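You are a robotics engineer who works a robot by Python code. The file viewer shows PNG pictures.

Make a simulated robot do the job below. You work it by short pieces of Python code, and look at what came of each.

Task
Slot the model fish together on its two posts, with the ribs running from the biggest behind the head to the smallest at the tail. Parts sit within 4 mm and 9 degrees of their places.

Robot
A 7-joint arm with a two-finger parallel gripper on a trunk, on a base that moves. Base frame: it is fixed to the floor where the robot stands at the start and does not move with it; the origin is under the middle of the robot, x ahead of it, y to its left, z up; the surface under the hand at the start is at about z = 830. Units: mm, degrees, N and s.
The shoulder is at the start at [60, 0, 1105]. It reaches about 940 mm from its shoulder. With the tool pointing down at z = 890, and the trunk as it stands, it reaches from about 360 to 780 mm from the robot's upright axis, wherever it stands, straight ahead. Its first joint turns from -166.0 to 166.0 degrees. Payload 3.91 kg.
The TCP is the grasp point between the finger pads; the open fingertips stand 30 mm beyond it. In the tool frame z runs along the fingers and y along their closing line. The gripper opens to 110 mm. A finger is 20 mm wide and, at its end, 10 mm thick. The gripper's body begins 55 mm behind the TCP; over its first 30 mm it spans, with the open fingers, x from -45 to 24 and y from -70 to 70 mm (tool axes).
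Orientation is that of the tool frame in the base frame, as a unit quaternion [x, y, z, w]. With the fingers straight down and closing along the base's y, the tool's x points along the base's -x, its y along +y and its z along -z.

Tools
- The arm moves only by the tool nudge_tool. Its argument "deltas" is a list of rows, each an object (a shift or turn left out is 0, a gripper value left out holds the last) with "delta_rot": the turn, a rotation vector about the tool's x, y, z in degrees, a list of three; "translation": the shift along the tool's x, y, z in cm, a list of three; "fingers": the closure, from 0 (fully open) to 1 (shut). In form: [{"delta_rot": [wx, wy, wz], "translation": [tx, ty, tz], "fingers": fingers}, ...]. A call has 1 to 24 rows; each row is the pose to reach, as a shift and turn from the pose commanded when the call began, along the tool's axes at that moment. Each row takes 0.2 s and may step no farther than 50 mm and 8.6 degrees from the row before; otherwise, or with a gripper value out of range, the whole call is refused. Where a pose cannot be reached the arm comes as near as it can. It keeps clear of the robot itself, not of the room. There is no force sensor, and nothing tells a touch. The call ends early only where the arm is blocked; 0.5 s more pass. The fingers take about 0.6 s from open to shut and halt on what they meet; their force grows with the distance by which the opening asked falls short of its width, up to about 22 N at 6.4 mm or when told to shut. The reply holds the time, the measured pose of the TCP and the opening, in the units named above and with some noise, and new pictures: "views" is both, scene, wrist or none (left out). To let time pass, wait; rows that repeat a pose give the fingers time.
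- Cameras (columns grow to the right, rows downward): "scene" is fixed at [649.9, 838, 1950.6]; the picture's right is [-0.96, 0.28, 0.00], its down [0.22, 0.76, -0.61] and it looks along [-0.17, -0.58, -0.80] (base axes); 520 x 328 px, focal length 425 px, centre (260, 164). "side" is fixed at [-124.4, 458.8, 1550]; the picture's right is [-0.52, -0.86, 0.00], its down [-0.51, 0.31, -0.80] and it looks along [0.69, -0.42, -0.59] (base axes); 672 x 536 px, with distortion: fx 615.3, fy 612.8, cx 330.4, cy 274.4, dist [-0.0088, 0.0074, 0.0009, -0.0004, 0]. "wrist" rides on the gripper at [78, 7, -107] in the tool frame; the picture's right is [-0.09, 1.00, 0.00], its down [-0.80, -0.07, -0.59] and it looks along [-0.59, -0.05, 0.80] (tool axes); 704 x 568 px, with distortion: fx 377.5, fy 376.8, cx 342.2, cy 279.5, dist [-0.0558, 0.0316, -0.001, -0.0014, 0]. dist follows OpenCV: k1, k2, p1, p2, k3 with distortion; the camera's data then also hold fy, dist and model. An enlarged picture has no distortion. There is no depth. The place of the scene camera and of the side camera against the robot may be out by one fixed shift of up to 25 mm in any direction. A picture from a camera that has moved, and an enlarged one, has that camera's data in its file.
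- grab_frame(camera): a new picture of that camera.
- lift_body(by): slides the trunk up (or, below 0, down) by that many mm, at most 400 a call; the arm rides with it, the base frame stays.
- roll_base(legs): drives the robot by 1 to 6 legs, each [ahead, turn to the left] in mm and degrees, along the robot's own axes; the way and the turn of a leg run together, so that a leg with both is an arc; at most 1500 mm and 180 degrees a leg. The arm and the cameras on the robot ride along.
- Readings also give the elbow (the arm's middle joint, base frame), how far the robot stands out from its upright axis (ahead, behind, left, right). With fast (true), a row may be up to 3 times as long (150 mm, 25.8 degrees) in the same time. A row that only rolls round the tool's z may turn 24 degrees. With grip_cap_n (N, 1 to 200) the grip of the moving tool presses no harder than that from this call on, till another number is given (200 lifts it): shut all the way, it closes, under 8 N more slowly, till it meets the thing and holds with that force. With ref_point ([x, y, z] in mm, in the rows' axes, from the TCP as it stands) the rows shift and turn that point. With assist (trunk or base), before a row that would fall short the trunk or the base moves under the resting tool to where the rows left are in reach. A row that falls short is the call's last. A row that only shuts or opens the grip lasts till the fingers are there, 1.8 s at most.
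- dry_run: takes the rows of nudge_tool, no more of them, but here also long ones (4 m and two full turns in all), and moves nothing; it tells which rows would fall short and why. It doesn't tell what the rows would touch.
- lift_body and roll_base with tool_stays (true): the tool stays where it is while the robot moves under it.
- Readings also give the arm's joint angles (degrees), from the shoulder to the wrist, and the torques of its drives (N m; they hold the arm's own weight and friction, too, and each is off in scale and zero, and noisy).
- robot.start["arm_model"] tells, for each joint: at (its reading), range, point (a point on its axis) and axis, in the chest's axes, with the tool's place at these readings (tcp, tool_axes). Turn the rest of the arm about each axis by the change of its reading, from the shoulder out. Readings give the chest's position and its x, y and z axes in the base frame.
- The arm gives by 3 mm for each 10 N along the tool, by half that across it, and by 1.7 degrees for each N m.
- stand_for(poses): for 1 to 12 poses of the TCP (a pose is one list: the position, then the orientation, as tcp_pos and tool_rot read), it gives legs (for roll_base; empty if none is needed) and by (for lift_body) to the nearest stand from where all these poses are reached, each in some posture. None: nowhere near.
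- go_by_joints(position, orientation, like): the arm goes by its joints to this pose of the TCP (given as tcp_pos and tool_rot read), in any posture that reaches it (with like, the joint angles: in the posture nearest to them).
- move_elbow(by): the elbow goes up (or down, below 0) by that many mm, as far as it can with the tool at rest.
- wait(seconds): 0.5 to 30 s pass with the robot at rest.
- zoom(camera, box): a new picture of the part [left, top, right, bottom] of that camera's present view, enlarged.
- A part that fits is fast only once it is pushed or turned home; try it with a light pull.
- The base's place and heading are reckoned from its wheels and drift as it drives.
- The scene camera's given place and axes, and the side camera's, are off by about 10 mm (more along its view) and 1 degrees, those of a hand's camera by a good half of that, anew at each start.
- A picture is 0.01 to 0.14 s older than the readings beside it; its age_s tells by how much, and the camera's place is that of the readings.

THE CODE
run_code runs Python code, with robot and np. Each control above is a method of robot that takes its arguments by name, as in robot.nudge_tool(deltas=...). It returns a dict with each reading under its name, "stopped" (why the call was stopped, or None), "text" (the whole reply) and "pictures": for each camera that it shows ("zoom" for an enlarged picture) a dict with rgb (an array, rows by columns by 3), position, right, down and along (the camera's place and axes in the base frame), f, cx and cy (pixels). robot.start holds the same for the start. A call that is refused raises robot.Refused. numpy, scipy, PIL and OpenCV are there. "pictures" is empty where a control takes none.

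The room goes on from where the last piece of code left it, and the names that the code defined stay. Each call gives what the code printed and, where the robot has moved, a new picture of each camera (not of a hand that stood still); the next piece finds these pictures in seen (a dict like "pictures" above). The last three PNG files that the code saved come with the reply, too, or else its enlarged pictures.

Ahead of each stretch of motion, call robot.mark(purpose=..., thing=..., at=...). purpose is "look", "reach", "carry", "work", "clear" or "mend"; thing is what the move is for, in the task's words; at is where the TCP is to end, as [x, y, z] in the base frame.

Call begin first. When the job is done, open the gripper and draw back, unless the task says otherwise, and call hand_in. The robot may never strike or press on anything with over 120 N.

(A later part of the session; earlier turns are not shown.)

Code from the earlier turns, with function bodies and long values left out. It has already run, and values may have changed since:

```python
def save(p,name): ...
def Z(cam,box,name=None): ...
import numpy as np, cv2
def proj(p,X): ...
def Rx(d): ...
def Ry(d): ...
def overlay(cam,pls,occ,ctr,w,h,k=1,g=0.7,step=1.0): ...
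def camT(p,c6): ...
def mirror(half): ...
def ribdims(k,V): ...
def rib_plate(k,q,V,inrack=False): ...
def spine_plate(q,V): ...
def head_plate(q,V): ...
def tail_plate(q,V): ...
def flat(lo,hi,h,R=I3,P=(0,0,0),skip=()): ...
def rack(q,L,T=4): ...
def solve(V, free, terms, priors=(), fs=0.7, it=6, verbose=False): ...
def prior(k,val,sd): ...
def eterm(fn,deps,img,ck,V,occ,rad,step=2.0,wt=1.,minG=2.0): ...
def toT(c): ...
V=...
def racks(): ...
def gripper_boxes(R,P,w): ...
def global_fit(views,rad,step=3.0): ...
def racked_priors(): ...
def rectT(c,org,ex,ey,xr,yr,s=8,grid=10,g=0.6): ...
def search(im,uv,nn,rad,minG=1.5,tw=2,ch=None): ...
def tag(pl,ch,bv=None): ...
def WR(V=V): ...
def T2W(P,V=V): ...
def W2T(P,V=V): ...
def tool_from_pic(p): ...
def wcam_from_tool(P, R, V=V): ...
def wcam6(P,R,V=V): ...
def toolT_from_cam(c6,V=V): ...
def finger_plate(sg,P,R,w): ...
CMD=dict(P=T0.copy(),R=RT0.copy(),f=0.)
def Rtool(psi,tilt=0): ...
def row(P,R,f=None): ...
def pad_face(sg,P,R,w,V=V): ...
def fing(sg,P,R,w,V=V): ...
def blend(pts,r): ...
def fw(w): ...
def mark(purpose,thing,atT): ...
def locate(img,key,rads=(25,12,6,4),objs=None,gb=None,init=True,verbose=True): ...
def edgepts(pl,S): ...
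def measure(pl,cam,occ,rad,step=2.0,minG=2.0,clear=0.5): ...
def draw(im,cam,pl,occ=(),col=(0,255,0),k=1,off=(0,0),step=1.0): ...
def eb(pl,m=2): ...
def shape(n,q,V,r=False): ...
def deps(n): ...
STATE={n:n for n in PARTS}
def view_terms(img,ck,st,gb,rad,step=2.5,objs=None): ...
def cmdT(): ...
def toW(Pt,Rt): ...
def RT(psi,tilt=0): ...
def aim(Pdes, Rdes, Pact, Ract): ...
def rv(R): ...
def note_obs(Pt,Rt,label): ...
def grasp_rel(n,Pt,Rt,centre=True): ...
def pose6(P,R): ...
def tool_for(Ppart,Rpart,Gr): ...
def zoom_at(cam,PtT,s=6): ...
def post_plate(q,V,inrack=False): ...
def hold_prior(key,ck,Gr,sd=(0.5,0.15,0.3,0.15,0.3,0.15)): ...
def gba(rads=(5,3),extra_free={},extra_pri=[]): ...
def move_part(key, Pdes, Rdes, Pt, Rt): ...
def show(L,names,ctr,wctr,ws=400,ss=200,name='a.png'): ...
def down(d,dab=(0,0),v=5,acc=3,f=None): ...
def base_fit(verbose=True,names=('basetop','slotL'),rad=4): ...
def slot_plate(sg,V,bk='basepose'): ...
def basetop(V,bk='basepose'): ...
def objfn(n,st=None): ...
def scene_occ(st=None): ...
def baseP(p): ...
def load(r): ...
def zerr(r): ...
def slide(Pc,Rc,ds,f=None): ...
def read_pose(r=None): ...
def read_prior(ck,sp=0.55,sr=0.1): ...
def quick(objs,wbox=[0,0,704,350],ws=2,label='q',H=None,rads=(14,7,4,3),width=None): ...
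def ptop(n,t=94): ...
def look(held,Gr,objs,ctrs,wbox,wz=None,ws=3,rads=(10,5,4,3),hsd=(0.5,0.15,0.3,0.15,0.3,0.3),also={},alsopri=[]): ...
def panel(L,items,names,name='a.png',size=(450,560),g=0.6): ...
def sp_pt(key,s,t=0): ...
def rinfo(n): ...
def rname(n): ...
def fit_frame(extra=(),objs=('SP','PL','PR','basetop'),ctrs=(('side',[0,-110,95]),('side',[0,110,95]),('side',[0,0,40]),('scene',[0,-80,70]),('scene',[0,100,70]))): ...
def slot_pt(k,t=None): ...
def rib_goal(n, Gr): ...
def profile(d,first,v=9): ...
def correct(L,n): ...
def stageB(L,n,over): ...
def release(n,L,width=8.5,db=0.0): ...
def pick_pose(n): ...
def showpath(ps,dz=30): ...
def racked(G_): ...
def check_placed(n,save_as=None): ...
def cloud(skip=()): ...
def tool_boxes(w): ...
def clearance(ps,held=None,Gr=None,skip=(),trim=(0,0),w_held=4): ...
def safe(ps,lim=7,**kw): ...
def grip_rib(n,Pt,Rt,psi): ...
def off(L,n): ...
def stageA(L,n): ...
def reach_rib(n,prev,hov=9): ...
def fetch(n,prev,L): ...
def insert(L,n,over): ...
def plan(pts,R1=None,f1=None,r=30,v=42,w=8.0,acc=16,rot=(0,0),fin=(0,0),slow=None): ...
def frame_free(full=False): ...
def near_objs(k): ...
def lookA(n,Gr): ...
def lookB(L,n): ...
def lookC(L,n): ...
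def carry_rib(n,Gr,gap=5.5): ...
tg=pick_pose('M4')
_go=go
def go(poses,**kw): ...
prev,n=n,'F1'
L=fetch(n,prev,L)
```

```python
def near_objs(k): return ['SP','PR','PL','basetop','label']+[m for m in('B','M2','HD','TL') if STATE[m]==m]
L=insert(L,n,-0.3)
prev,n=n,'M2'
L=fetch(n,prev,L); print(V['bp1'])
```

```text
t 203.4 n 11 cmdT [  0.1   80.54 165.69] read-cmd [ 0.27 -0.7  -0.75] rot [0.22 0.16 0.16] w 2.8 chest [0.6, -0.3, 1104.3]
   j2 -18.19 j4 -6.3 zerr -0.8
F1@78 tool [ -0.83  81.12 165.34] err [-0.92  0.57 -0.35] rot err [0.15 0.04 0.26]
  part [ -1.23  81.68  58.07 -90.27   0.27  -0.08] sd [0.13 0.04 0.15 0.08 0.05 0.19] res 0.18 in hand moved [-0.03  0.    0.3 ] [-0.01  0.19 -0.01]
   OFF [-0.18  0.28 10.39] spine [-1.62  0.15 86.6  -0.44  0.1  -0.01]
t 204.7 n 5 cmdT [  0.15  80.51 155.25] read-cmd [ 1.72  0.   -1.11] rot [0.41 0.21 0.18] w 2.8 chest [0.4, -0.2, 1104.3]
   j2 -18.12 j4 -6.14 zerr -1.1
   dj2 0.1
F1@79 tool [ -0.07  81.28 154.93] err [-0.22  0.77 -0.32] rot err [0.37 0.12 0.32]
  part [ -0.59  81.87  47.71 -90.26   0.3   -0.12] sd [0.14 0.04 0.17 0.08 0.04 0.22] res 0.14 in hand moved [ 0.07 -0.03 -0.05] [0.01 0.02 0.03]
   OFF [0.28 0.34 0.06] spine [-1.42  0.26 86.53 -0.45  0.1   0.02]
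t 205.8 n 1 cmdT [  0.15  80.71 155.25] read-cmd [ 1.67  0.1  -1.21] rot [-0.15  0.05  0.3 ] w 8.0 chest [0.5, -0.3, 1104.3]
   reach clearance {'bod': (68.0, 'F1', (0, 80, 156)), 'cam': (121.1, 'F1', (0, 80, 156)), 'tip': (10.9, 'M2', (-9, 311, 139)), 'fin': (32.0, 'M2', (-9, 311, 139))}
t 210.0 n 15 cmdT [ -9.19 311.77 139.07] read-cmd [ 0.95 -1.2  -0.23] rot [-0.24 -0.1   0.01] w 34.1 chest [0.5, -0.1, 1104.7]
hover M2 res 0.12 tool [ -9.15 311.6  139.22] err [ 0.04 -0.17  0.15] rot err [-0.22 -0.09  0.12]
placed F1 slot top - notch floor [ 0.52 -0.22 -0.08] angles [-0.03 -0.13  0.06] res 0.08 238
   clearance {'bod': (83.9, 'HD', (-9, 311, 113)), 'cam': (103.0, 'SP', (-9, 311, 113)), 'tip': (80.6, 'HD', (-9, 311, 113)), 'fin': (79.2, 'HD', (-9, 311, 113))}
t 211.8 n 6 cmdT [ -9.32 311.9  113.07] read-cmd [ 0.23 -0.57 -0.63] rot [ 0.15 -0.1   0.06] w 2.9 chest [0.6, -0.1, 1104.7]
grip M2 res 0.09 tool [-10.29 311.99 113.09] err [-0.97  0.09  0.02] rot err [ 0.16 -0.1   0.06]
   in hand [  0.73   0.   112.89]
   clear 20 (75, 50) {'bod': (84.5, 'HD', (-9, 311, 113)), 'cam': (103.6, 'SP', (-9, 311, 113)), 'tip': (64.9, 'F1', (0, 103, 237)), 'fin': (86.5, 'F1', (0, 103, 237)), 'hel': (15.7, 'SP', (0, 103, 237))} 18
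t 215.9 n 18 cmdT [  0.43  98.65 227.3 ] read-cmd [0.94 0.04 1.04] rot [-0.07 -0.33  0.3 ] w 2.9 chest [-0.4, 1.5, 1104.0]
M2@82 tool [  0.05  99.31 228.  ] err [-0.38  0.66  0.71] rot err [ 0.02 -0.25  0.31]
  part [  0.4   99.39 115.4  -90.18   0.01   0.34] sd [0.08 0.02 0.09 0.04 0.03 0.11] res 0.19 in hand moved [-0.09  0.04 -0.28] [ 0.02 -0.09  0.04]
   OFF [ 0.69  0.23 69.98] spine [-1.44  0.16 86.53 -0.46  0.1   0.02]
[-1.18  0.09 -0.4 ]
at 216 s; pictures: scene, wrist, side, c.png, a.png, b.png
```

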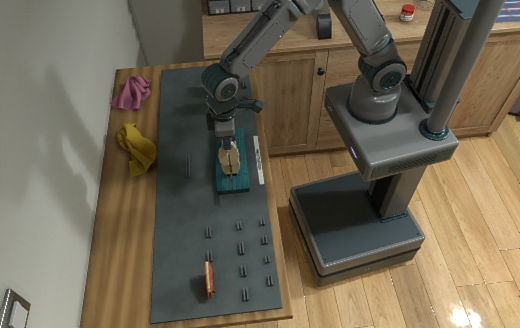

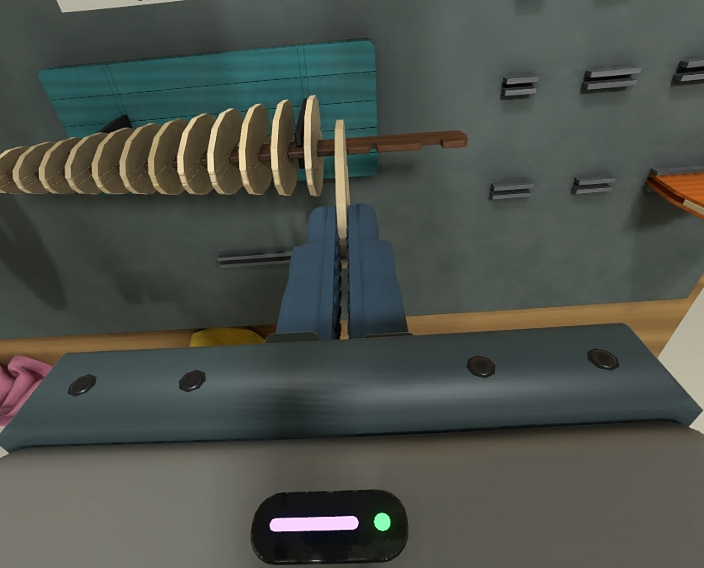

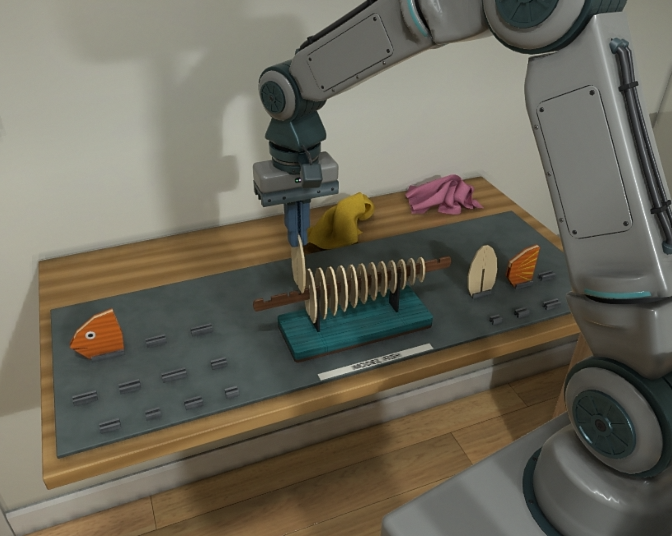

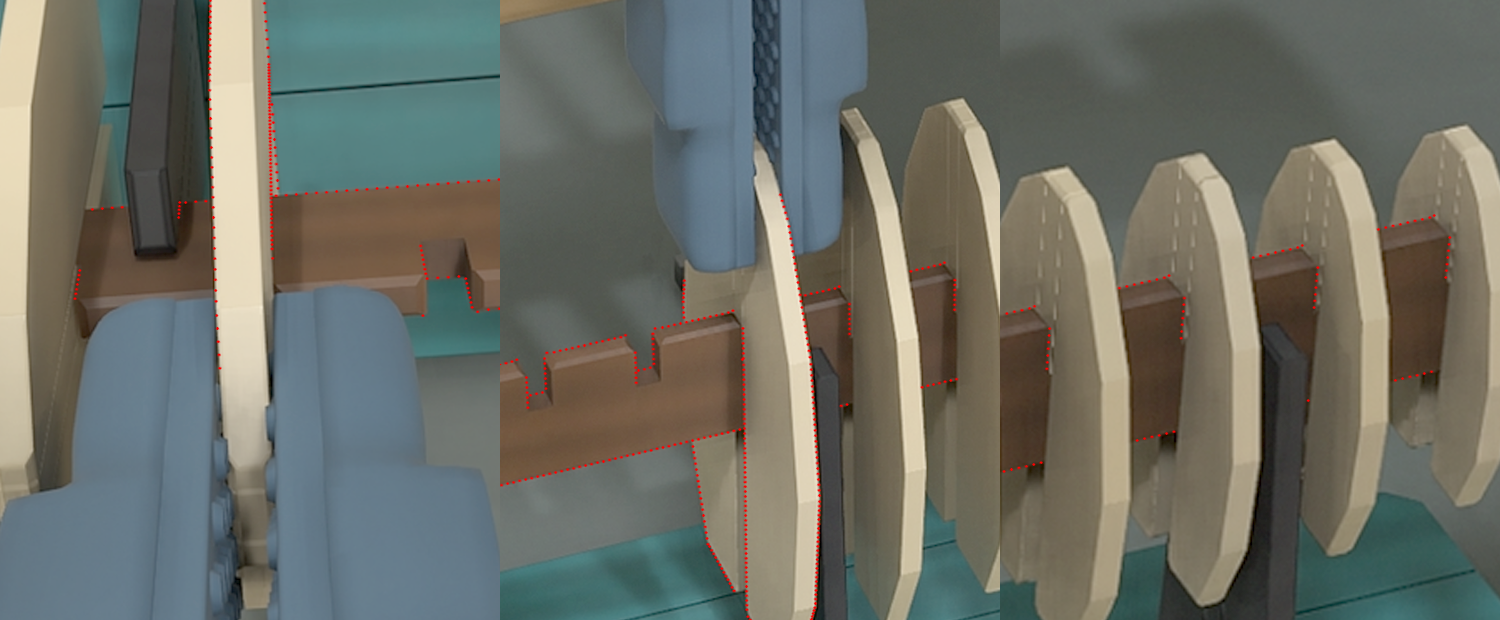

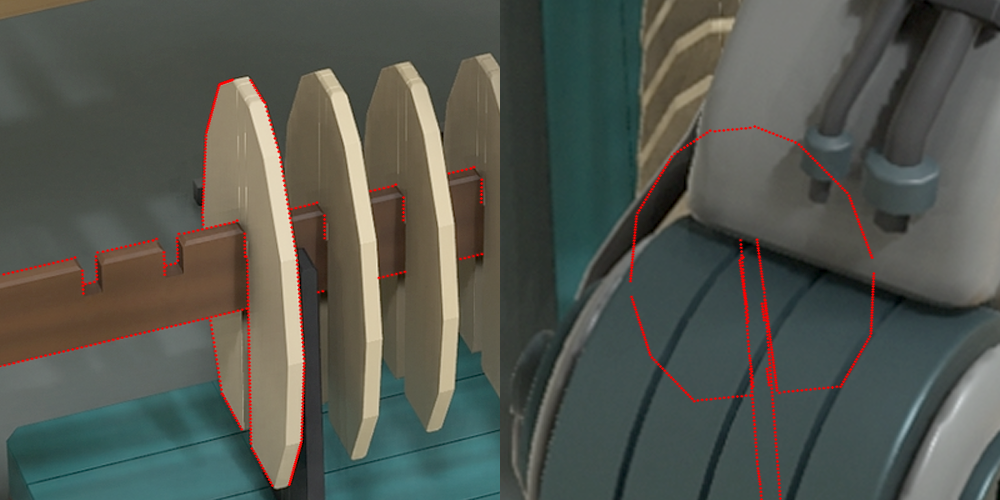

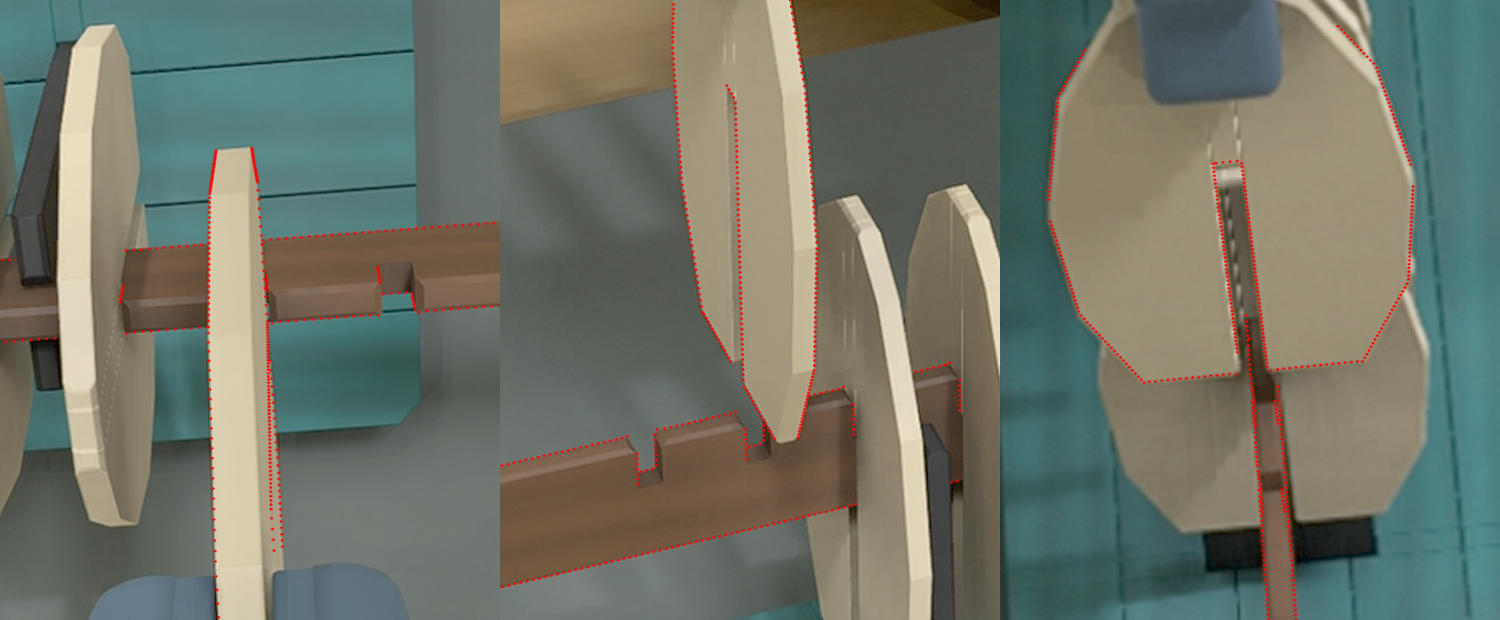

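```python
L=insert(L,n,-0.9)
prev,n=n,'B'
L=fetch(n,prev,L); print(V['bp1'])
```

```text
t 218.5 n 11 cmdT [  0.32  98.45 169.06] read-cmd [0.3  1.03 0.88] rot [ 0.1   0.17 -0.16] w 2.9 chest [-0.5, 1.4, 1104.0]
   j2 -17.41 j4 -6.79 zerr 0.9
M2@83 tool [ -0.87  99.32 169.82] err [-1.19  0.87  0.76] rot err [ 0.04  0.09 -0.05]
  part [ -1.47  99.49  56.9  -90.66   0.07  -0.15] sd [0.13 0.04 0.15 0.07 0.04 0.19] res 0.15 in hand moved [-0.1   0.04  0.31] [-0.04 -0.05  0.01]
   OFF [-0.23  0.36 11.49] spine [-1.61  0.07 86.53 -0.28  0.1   0.02]
t 219.8 n 5 cmdT [  0.21  98.31 159.23] read-cmd [ 1.39  0.22 -0.69] rot [ 0.08 -0.31  0.06] w 2.9 chest [-0.4, 1.4, 1104.0]
   j2 -18.11 j4 -6.27 zerr -0.7
   dj2 -0.7
M2@84 tool [ -0.62  99.59 159.09] err [-0.83  1.28 -0.13] rot err [ 0.05 -0.31  0.14]
  part [ -0.31  99.69  46.41 -90.12   0.03   0.31] sd [0.14 0.04 0.17 0.07 0.04 0.21] res 0.14 in hand moved [ 0.06  0.01 -0.23] [-0.    0.03 -0.  ]
   OFF [0.23 0.33 1.  ] spine [-1.45  0.33 86.54 -0.34  0.1   0.02]
t 220.4 n 1 cmdT [  0.21  98.51 159.23] read-cmd [ 1.49  0.04 -0.79] rot [ 0.08 -0.31  0.06] w 8.0 chest [-0.4, 1.4, 1104.0]
   reach clearance {'bod': (69.7, 'M2', (0, 98, 160)), 'cam': (122.3, 'R1', (-1, -252, 143)), 'tip': (10.6, 'B', (-1, -252, 143)), 'fin': (31.9, 'B', (-1, -252, 143))}
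t 224.8 n 16 cmdT [  -1.48 -252.41  143.56] read-cmd [ 0.17  0.4  -0.92] rot [-0.    0.    0.17] w 34.1 chest [-0.5, 1.5, 1104.5]
hover B res 0.14 tool [  -1.55 -252.03  143.56] err [-0.07  0.38  0.  ] rot err [-0.03 -0.    0.1 ]
placed M2 slot top - notch floor [-0.02  0.14  0.08] angles [ 0.18 -0.17  0.2 ] res 0.11 458
   clearance {'bod': (85.8, 'SP', (-1, -252, 117)), 'cam': (96.7, 'R1', (-1, -252, 117)), 'tip': (52.5, 'TL', (-1, -252, 117)), 'fin': (65.8, 'TL', (-1, -252, 117))}
t 226.5 n 6 cmdT [  -1.52 -252.42  117.56] read-cmd [ 2.03  1.03 -1.92] rot [-0.01 -0.    0.22] w 2.8 chest [-0.4, 1.3, 1103.8]
grip B res 0.00 tool [  -0.79 -250.74  116.24] err [ 0.73  1.68 -1.32] rot err [-0.01 -0.    0.22]
   in hand [ -1.37   0.   116.03]
   clear 68 (35, 25) {'bod': (86.3, 'SP', (-1, -252, 118)), 'cam': (97.3, 'R1', (-1, -252, 118)), 'tip': (51.6, 'TL', (-1, -252, 118)), 'fin': (65.3, 'TL', (-1, -252, 118)), 'hel': (12.7, 'M2', (-1, 115, 264))} 21
t 231.1 n 21 cmdT [ -1.3  116.73 230.44] read-cmd [ 1.21 -1.44  0.9 ] rot [0.23 0.02 0.07] w 2.8 chest [-0.4, 1.4, 1104.0]
B@87 tool [ -1.72 116.11 230.83] err [-0.42 -0.62  0.39] rot err [ 0.15 -0.01  0.04]
  part [ -1.44 116.5  114.67  89.66  -0.15  -0.39] sd [0.08 0.02 0.09 0.04 0.02 0.11] res 0.2 in hand moved [1.11 0.1  0.13] [-0.01 -0.38  0.04]
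   OFF [-1.02 -0.74 71.5 ] spine [-1.47  0.1  86.54 -0.31  0.1   0.02]
[-1.22  0.13 -0.42]
at 231 s; pictures: scene, wrist, side, c.png, a.png, b.png
```

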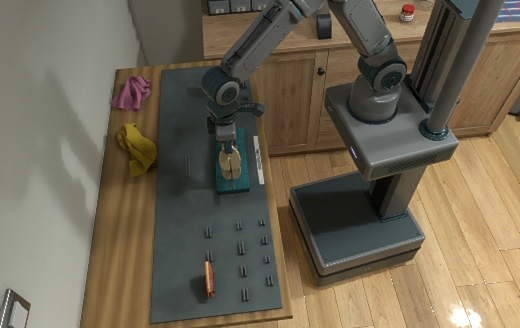

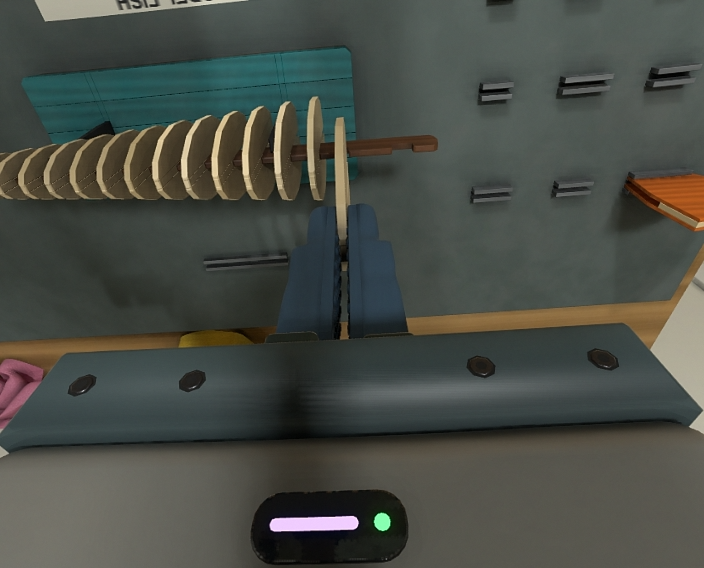

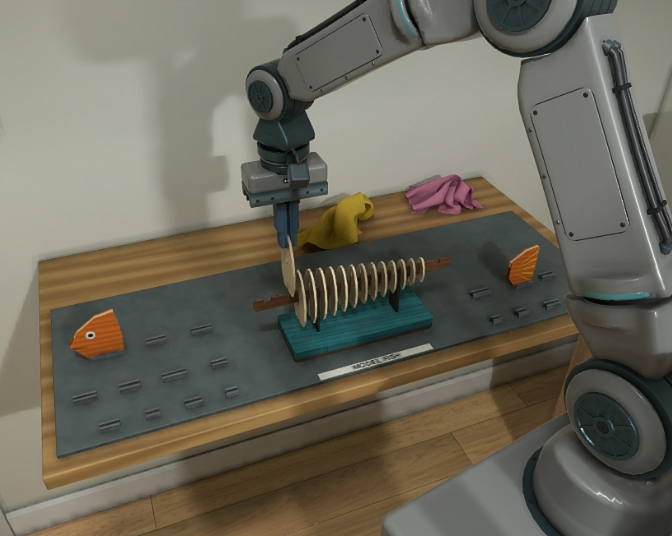

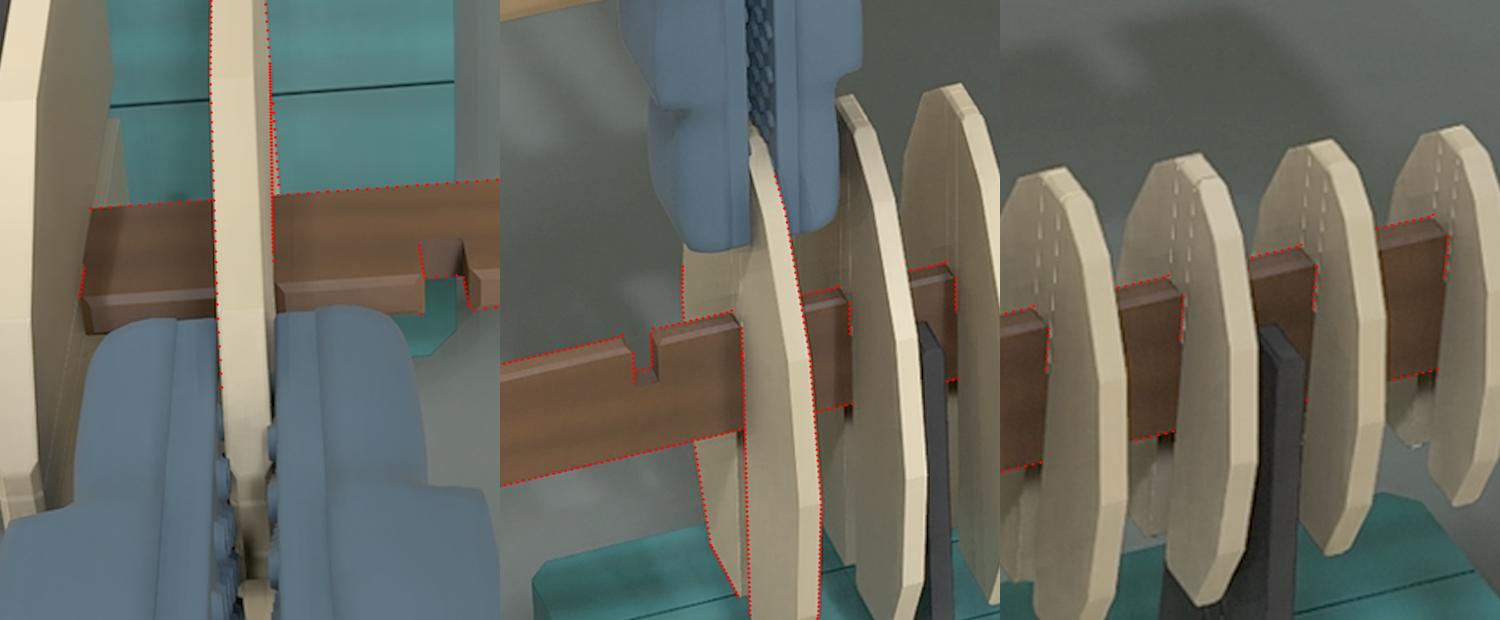

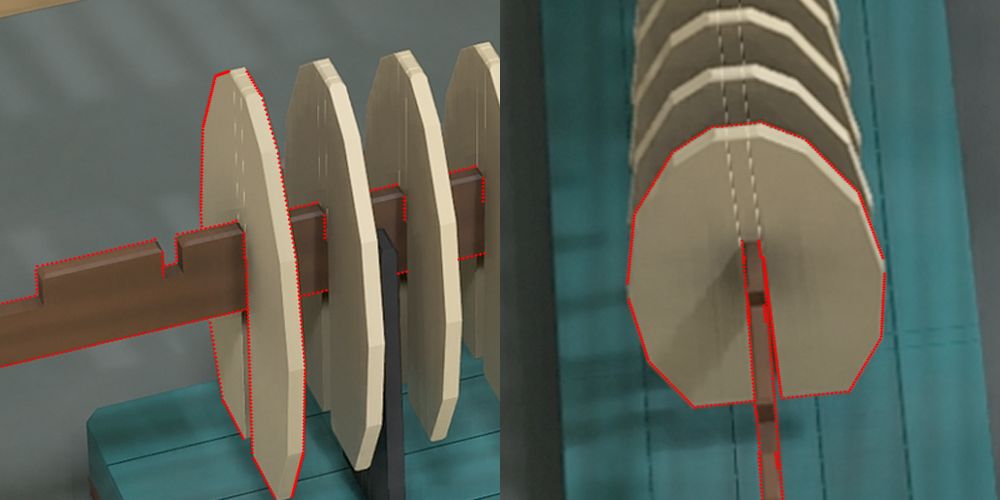

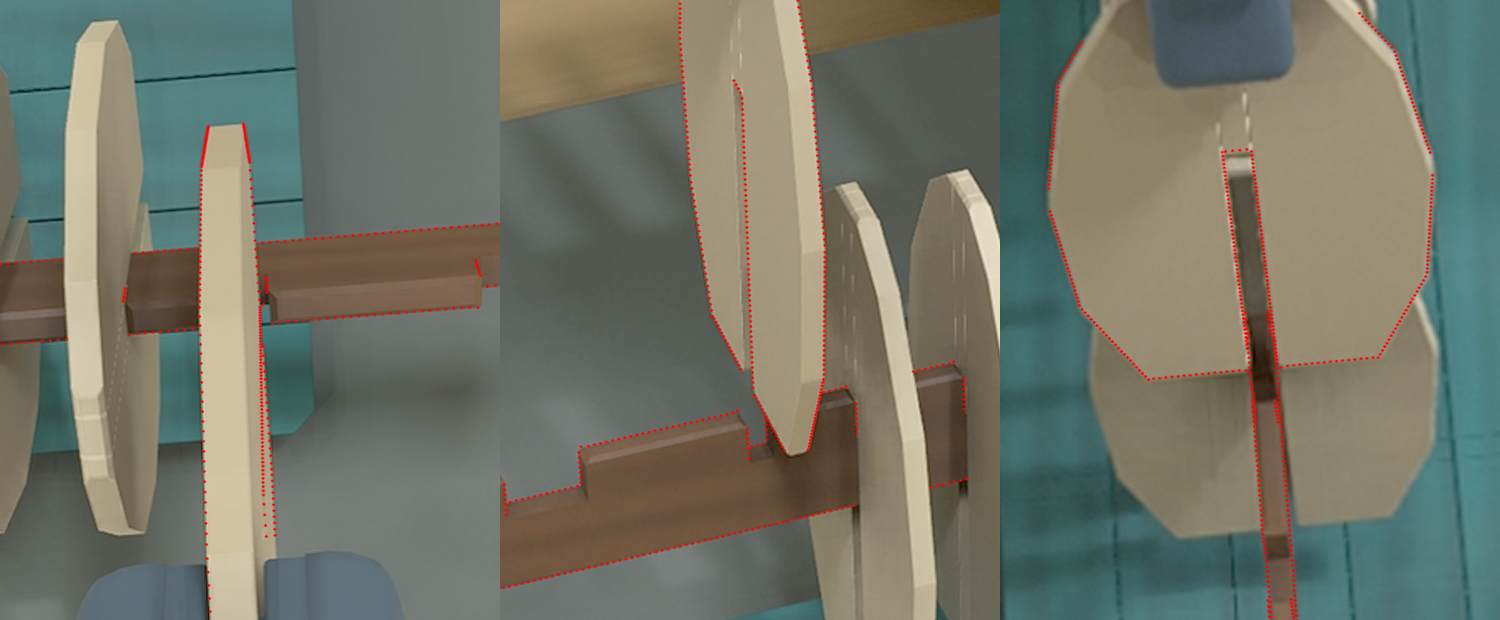

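```python
L=insert(L,n,-1.0)
a=Z('side',[62,300,134,368],'a.png'); b=Z('side',[498,238,552,292],'b.png')
```

```text
t 233.8 n 12 cmdT [  0.34 116.95 170.38] read-cmd [ 0.88  0.19 -0.54] rot [ 0.17 -0.26  0.02] w 2.8 chest [-0.4, 1.4, 1104.0]
   j2 -18.33 j4 -7.14 zerr -0.5
B@88 tool [ -0.5  117.5  169.67] err [-0.84  0.55 -0.71] rot err [ 0.3  -0.34  0.07]
  part [ -0.42 117.98  53.64  89.59  -0.24  -0.25] sd [0.14 0.04 0.17 0.07 0.04 0.19] res 0.2 in hand moved [ 0.09 -0.08 -0.14] [-0.01  0.09  0.16]
   OFF [-0.16  0.76 10.47] spine [-1.49 -0.02 86.54 -0.47  0.1   0.02]
t 235.3 n 5 cmdT [  0.75 116.4  160.19] read-cmd [ 0.81 -0.63  0.25] rot [ 0.   -0.11 -0.08] w 2.8 chest [-0.4, 1.4, 1104.0]
   j2 -18.42 j4 -6.88 zerr 0.2
   dj2 -0.1
B@89 tool [  0.21 117.27 160.36] err [-0.54  0.86  0.17] rot err [ 0.05 -0.2   0.05]
  part [  0.04 117.14  43.6   89.66   0.05   0.11] sd [0.14 0.04 0.17 0.07 0.04 0.2 ] res 0.13 in hand moved [-0.17  0.06  0.74] [-0.03  0.16 -0.11]
   OFF [0.24 0.02 0.47] spine [-1.21  0.19 86.46 -0.54  0.1   0.04]
at 235 s; pictures: scene, wrist, side, c.png, a.png, b.png
```

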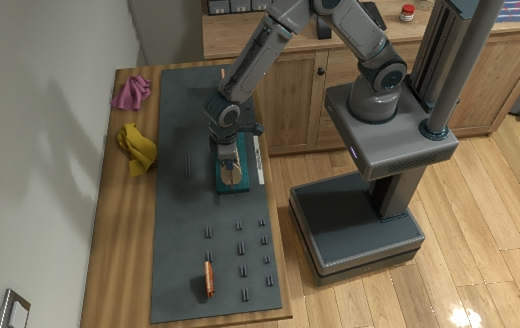

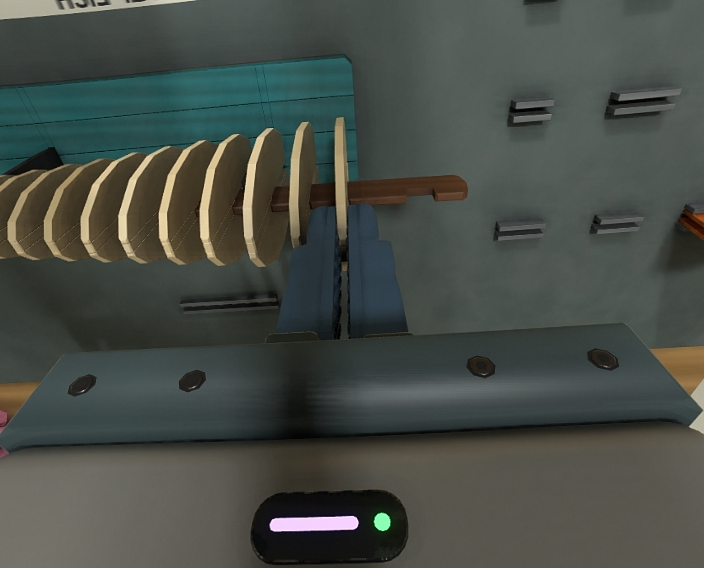

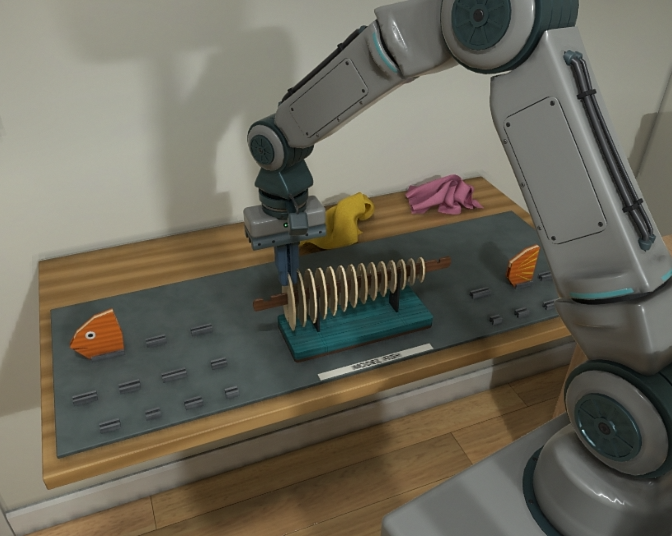

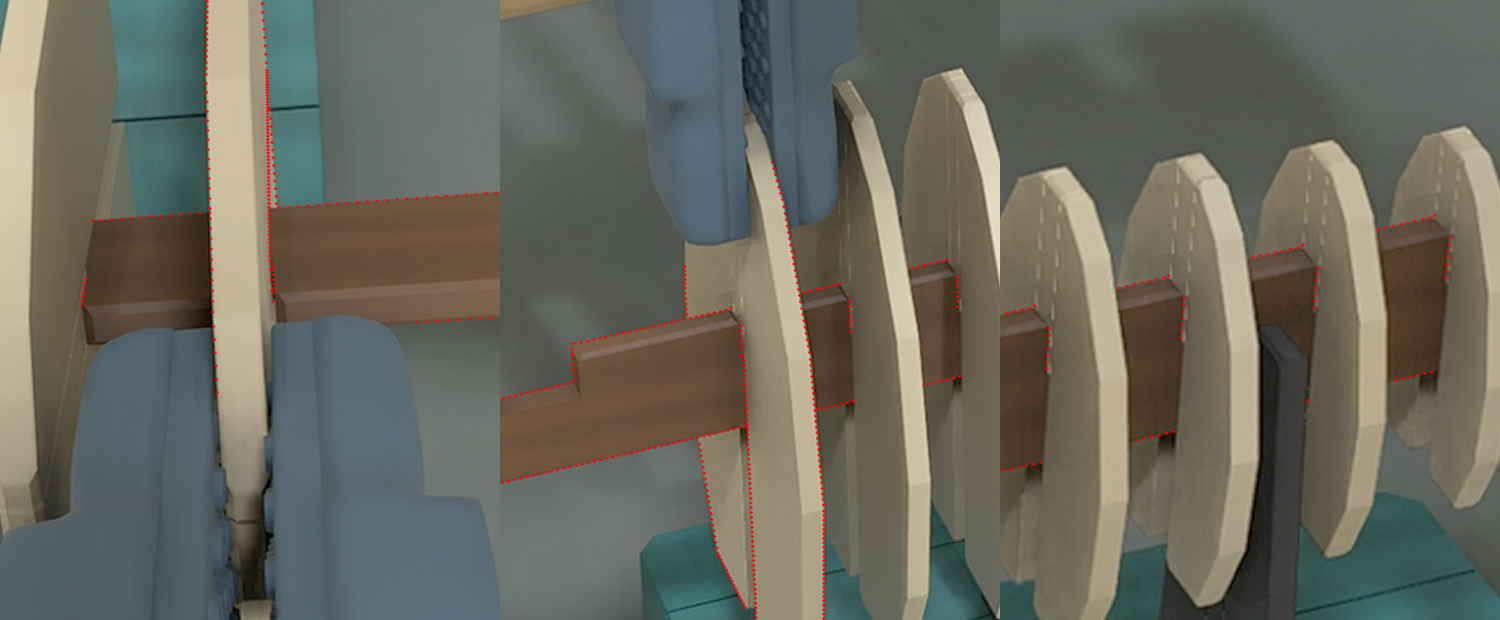

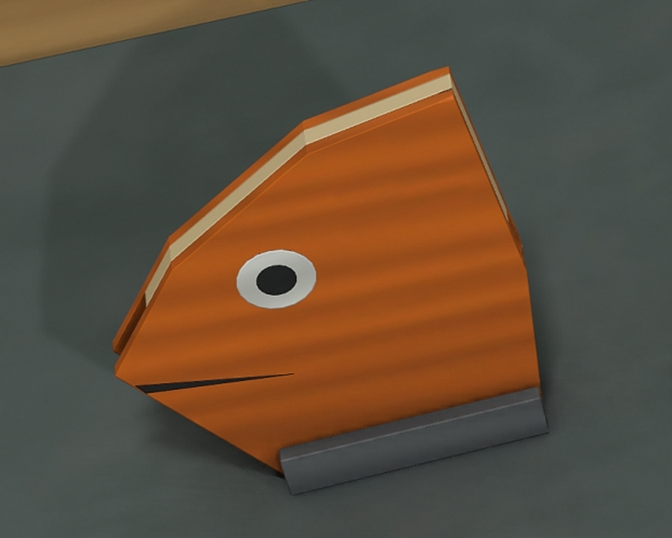

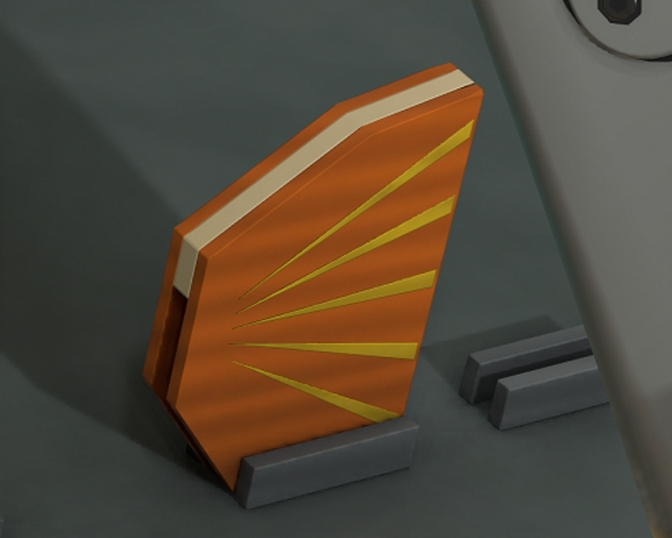

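```python
def dr(poses): return robot.dry_run(deltas=[row(T2W(P),WR()@R) for P,R in poses])['text'][:150]
for tilt in (0,10,15,20,25):
    R=Rx(tilt)@RT(90)
    for s in (-8,):
        tip=np.array([80.6,408.9+s,62]); P=tip-30*R[:,2]
        print(tilt,P,R[:,2],dr([(P+[0,-100,120],R),(P+[0,0,40],R),(P,R),(P+[0,0,60],R)]))
def look_pose(Ppart,e,sgn,Gr):
    d=V['cS'][:3]-Ppart; d/=np.linalg.norm(d); hz=np.r_[d[:2],0]/np.linalg.norm(d[:2]); el=np.degrees(np.arcsin(d[2])); a=np.radians(el-e)
    s=sgn*(np.cos(a)*hz+np.sin(a)*np.array([0,0,1.])); t=-np.sin(a)*hz+np.cos(a)*np.array([0,0,1.]); Rp=np.c_[np.cross(s,t),s,t]
    return tool_for(Ppart-Rp@[0,0,45],Rp,Gr),el-e
Pt_=np.array([-1.5,-340,90.]); Gt=grasp_rel('TL',Pt_,RT(-90))
for Pp in ([-30,-220,230],[-40,-240,260],[-60,-230,200]):
  for e in (-30,-22):
    (P,R),tl=look_pose(np.array(Pp,float),e,1,Gt)
    print(Pp,e,round(tl),P,proj(camT(robot.start['pictures']['side'],V['cS']),np.array(Pp,float)),dr([(Pt_+[0,0,60],RT(-90)),(P,R)]))
```

```text
0 [ 80.6 400.9  92. ] [ 0.  0. -1.] would fall short: row 2, 3, 4 (row 2: the arm is stretched; short by 15.0 mm and 0.0 degrees; no clear posture reaches the last pose from here; it doe
10 [ 80.6  395.69  91.54] [ 0.    0.17 -0.98] every row is in reach
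15 [ 80.6  393.14  90.98] [ 0.    0.26 -0.97] every row is in reach
20 [ 80.6  390.64  90.19] [ 0.    0.34 -0.94] every row is in reach
25 [ 80.6  388.22  89.19] [ 0.    0.42 -0.91] every row is in reach
[-30, -220, 230] -30 58 [   1.07 -244.71  251.38] [494.41 195.93] would fall short: row 2 (row 2: joint 6 at its end (1 is at the shoulder); short by 12.0 mm and 7.0 degrees; no clear posture reaches the last pose fr
[-30, -220, 230] -22 50 [  -1.56 -242.62  256.7 ] [494.41 195.93] every row is in reach
[-40, -240, 260] -30 56 [ -10.02 -265.05  282.51] [512.23 179.6 ] would fall short: row 2 (row 2: joint 6 at its end (1 is at the shoulder); short by 16.0 mm and 8.0 degrees; no clear posture reaches the last pose fr
[-40, -240, 260] -22 48 [ -12.72 -262.8   287.73] [512.23 179.6 ] every row is in reach
[-60, -230, 200] -30 60 [ -29.15 -256.09  220.02] [507.41 220.29] every row is in reach
[-60, -230, 200] -22 52 [ -31.58 -254.04  225.45] [507.41 220.29] every row is in reach
at 235 s; pictures: scene, wrist, side
```

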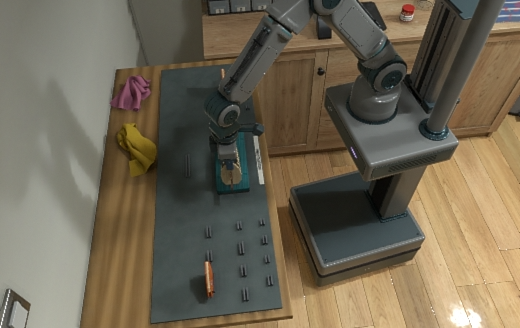

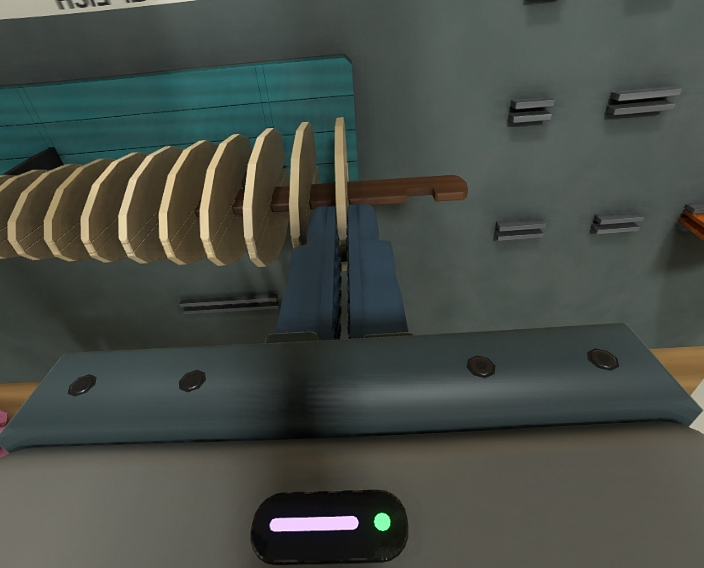

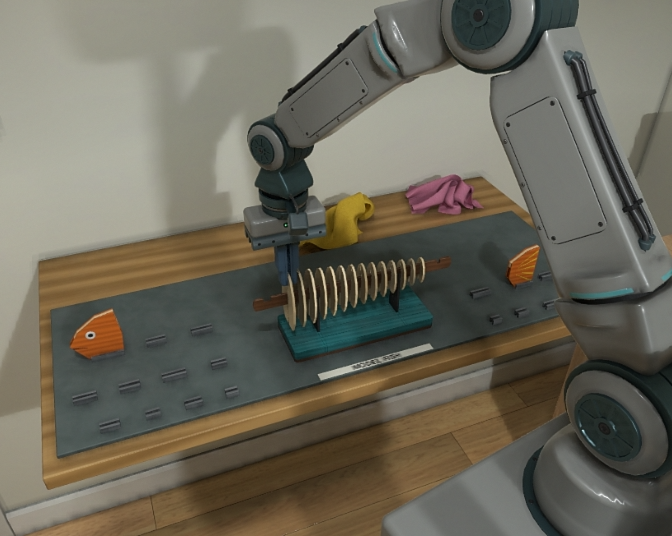

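```python
release(n,L,db=0.4)
Rpk=Rx(-15)@RT(-90); tgt=np.array([V['TL'][0],V['TL'][1]-3,59])-30*Rpk[:,2]
mark('reach','tail',tgt)
Pc,Rc=cmdT(); z=Pc[2]+44; end=tgt+[0.2,-0.3,36]
ps=plan([T2W([Pc[0],Pc[1],z]),T2W([end[0],end[1],z]),T2W(end)],WR()@Rpk,r=[(12,40),(75,60)],rot=(34,8),acc=14)
ps=[(P,R,fw(30) if i>2 else f) for i,(P,R,f) in enumerate(ps)]
safe(ps,7,trim=(30,0)); showpath(ps)
go(ps)
Pt,Rt,H,ck=quick(['TL','SP','basetop'],[118,0,586,345],3,'hover TL')
save(check_placed('B'),'a.png')
oc=scene_occ(); gb=gripper_boxes(Rt,Pt,30)
save(overlay(camT(H,V[ck]),[objfn('TL')[0](V)],oc+gb[:-1],[-1.5,-335,50],800,900,1,0.6),'b.png')
```

```text
t 236.0 n 1 cmdT [  0.75 116.8  160.19] read-cmd [-0.41  1.91 -0.85] rot [ 0.12 -0.1  -0.08] w 8.0 chest [-0.4, 1.4, 1104.0]
   clearance {'bod': (68.5, 'B', (0, 116, 161)), 'cam': (82.3, 'SP', (-1, -332, 123)), 'tip': (13.5, 'B', (0, 113, 191)), 'fin': (35.5, 'B', (0, 113, 191))}
17 [(1, 117, 138), (1, 117, 159), (1, 90, 174), (0, 49, 174), (0, 9, 174), (0, -31, 174), (0, -67, 174), (0, -102, 174), (0, -136, 174), (-1, -171, 174), (-1, -206, 174), (-1, -243, 174), (-1, -283, 172), (-1, -319, 154), (-1, -332, 123), (-1, -333, 102), (-1, -333, 94)]
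t 240.2 n 17 cmdT [  -1.29 -332.66  123.98] read-cmd [ 2.21  0.45 -0.54] rot [-0.02  0.19  0.07] w 30.5 chest [-0.3, 1.3, 1103.9]
hover TL res 0.25 tool [  -0.49 -331.52  123.98] err [0.81 1.13 0.  ] rot err [-0.02  0.17  0.04]
placed B slot top - notch floor [-0.12  0.28  0.06] angles [ 0.17  0.15 -0.2 ] res 0.11 485
at 240 s; pictures: scene, wrist, side, a.png, b.png
```

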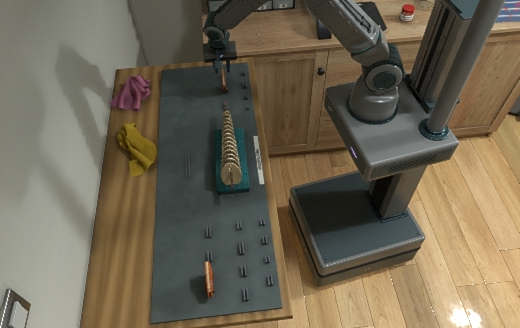

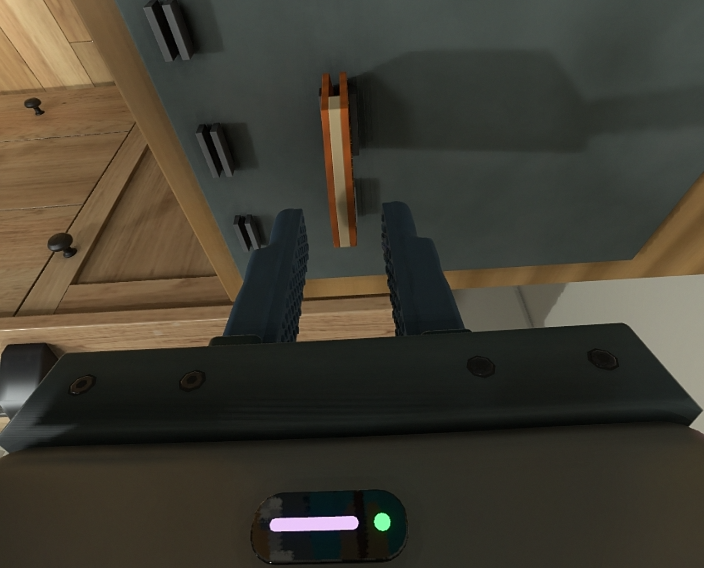

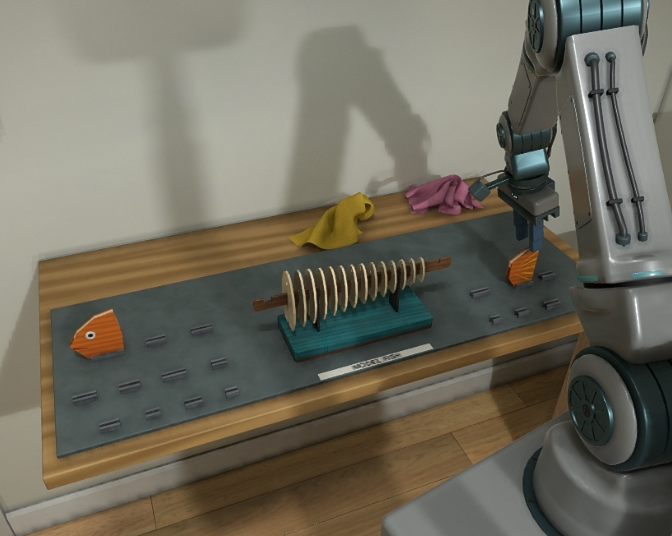

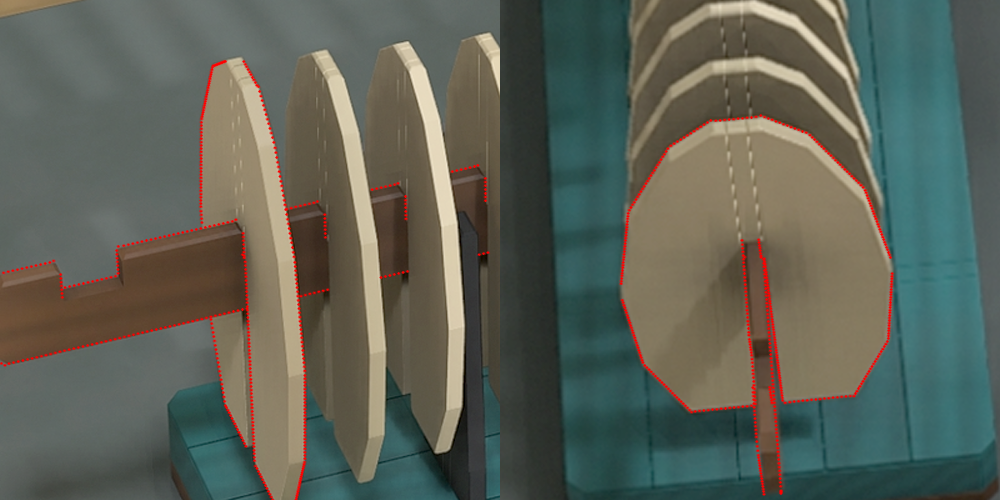

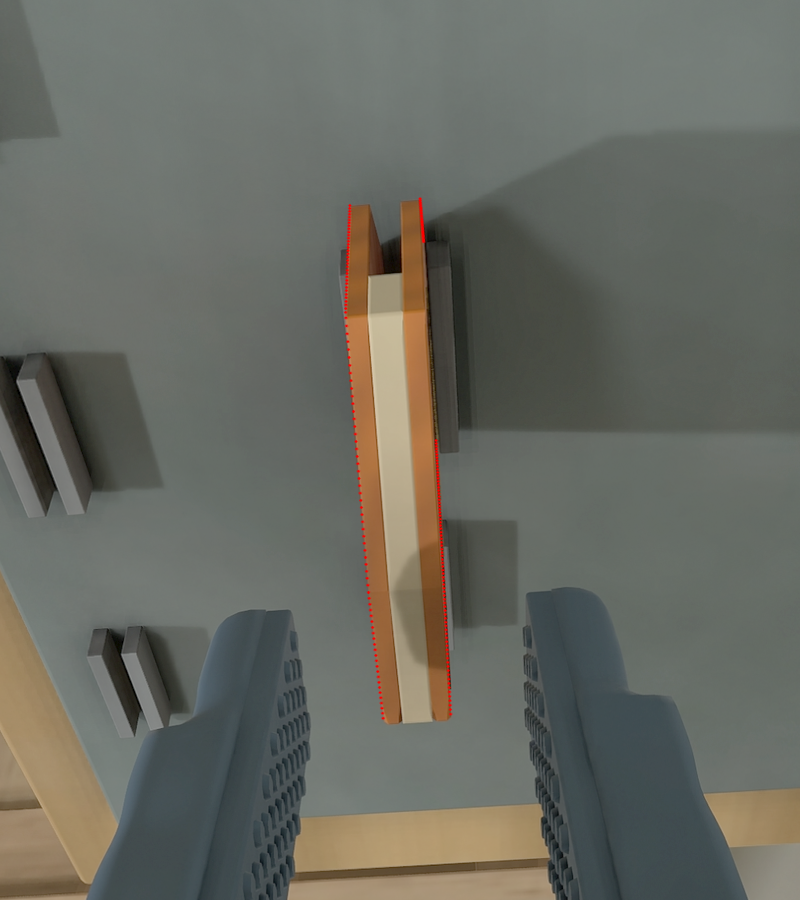

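```python
Pc0,Rc0=cmdT(); e=(Pt-Pc0)*0.6; e[2]=0
Pc=tgt-e; ps=plan([T2W(Pc)],WR()@Rpk,v=16,acc=10); safe(ps,5,skip=['TL'])
r=go(ps+[ps[-1],(ps[-1][0],ps[-1][1],1.0)])
Pt,Rt,H,ck=quick(['TL'],[236,0,468,345],3,'grip TL')
Gr=grasp_rel('TL',Pt,Rt); print(Gr)
Pp=np.array([-20,-235,205.])
(Pl,Rl),tl=look_pose(Pp,-32,1,Gr); print(Pl,tl,Rl[:,2])
mark('look','tail',Pl)
Pc,Rc=cmdT()
ps=plan([T2W(Pc+[0,0,110]),T2W(Pl)],WR()@Rl,r=[(80,80)],rot=(30,0),acc=14,slow=(10,6))
safe(ps,12,held='TL',Gr=Gr,w_held=11); showpath(ps,0)
r=go(ps); print(r['joint angles'])
ZK=zoom_at('side',Pp)
Pt,Rt=read_pose(); V['TL@k']=pose6(Pt+Rt@Gr[0],Rt@Gr[1]); STATE['TL']='TL@k'
save(overlay(camT(ZK,V['cS']),[objfn('TL')[0](V)],[],Pp,260,400,2.6,0.5),'a.png')
save(overlay(camT(ZK,V['cS']),[],[],Pp,120,200,5.2,0.4),'b.png')
```

```text
clearance {'bod': (124.8, 'SP', (-1, -333, 87)), 'cam': (49.6, 'SP', (-1, -333, 87)), 'tip': (151.4, 'SP', (-1, -332, 120)), 'fin': (138.4, 'SP', (-1, -333, 87))}
t 241.8 n 6 cmdT [  -1.98 -333.04   87.98] read-cmd [ 1.4  -0.54  0.26] rot [-0.02  0.19  0.07] w 9.7 chest [-0.4, 1.3, 1103.9]
grip TL res 0.10 tool [  -1.27 -332.79   88.77] err [0.71 0.25 0.79] rot err [-0.02  0.17  0.08]
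(array([18.82,  0.  , 86.86]), array([[ 0.  ,  0.97, -0.26],
       [ 1.  ,  0.  ,  0.  ],
       [ 0.  , -0.26, -0.97]]))
[   8.11 -257.64  230.13] 60.80256075424499 [-0.56  0.45 -0.7 ]
   clearance {'bod': (125.0, 'SP', (-1, -333, 88)), 'cam': (50.1, 'SP', (-1, -333, 88)), 'tip': (113.9, 'SP', (8, -257, 230)), 'fin': (131.7, 'SP', (8, -257, 230)), 'hel': (67.0, 'SP', (8, -257, 230))}
14 [(-2, -333, 93), (-2, -333, 99), (-2, -333, 113), (-2, -332, 135), (-2, -330, 151), (-1, -326, 163), (0, -321, 175), (0, -316, 185), (1, -309, 194), (2, -301, 203), (4, -291, 211), (5, -279, 219), (7, -264, 227), (8, -258, 230)]
t 245.1 n 14 cmdT [   8.11 -257.64  230.13] read-cmd [ 0.89 -0.6  -1.09] rot [0.11 0.01 0.07] w 9.7 chest [0.3, -0.1, 1103.7]
[38.1, 50.3, 8.8, 64.2, 7.2, 109.7, 18.6]
at 245 s; pictures: scene, wrist, side, a.png, b.png
```

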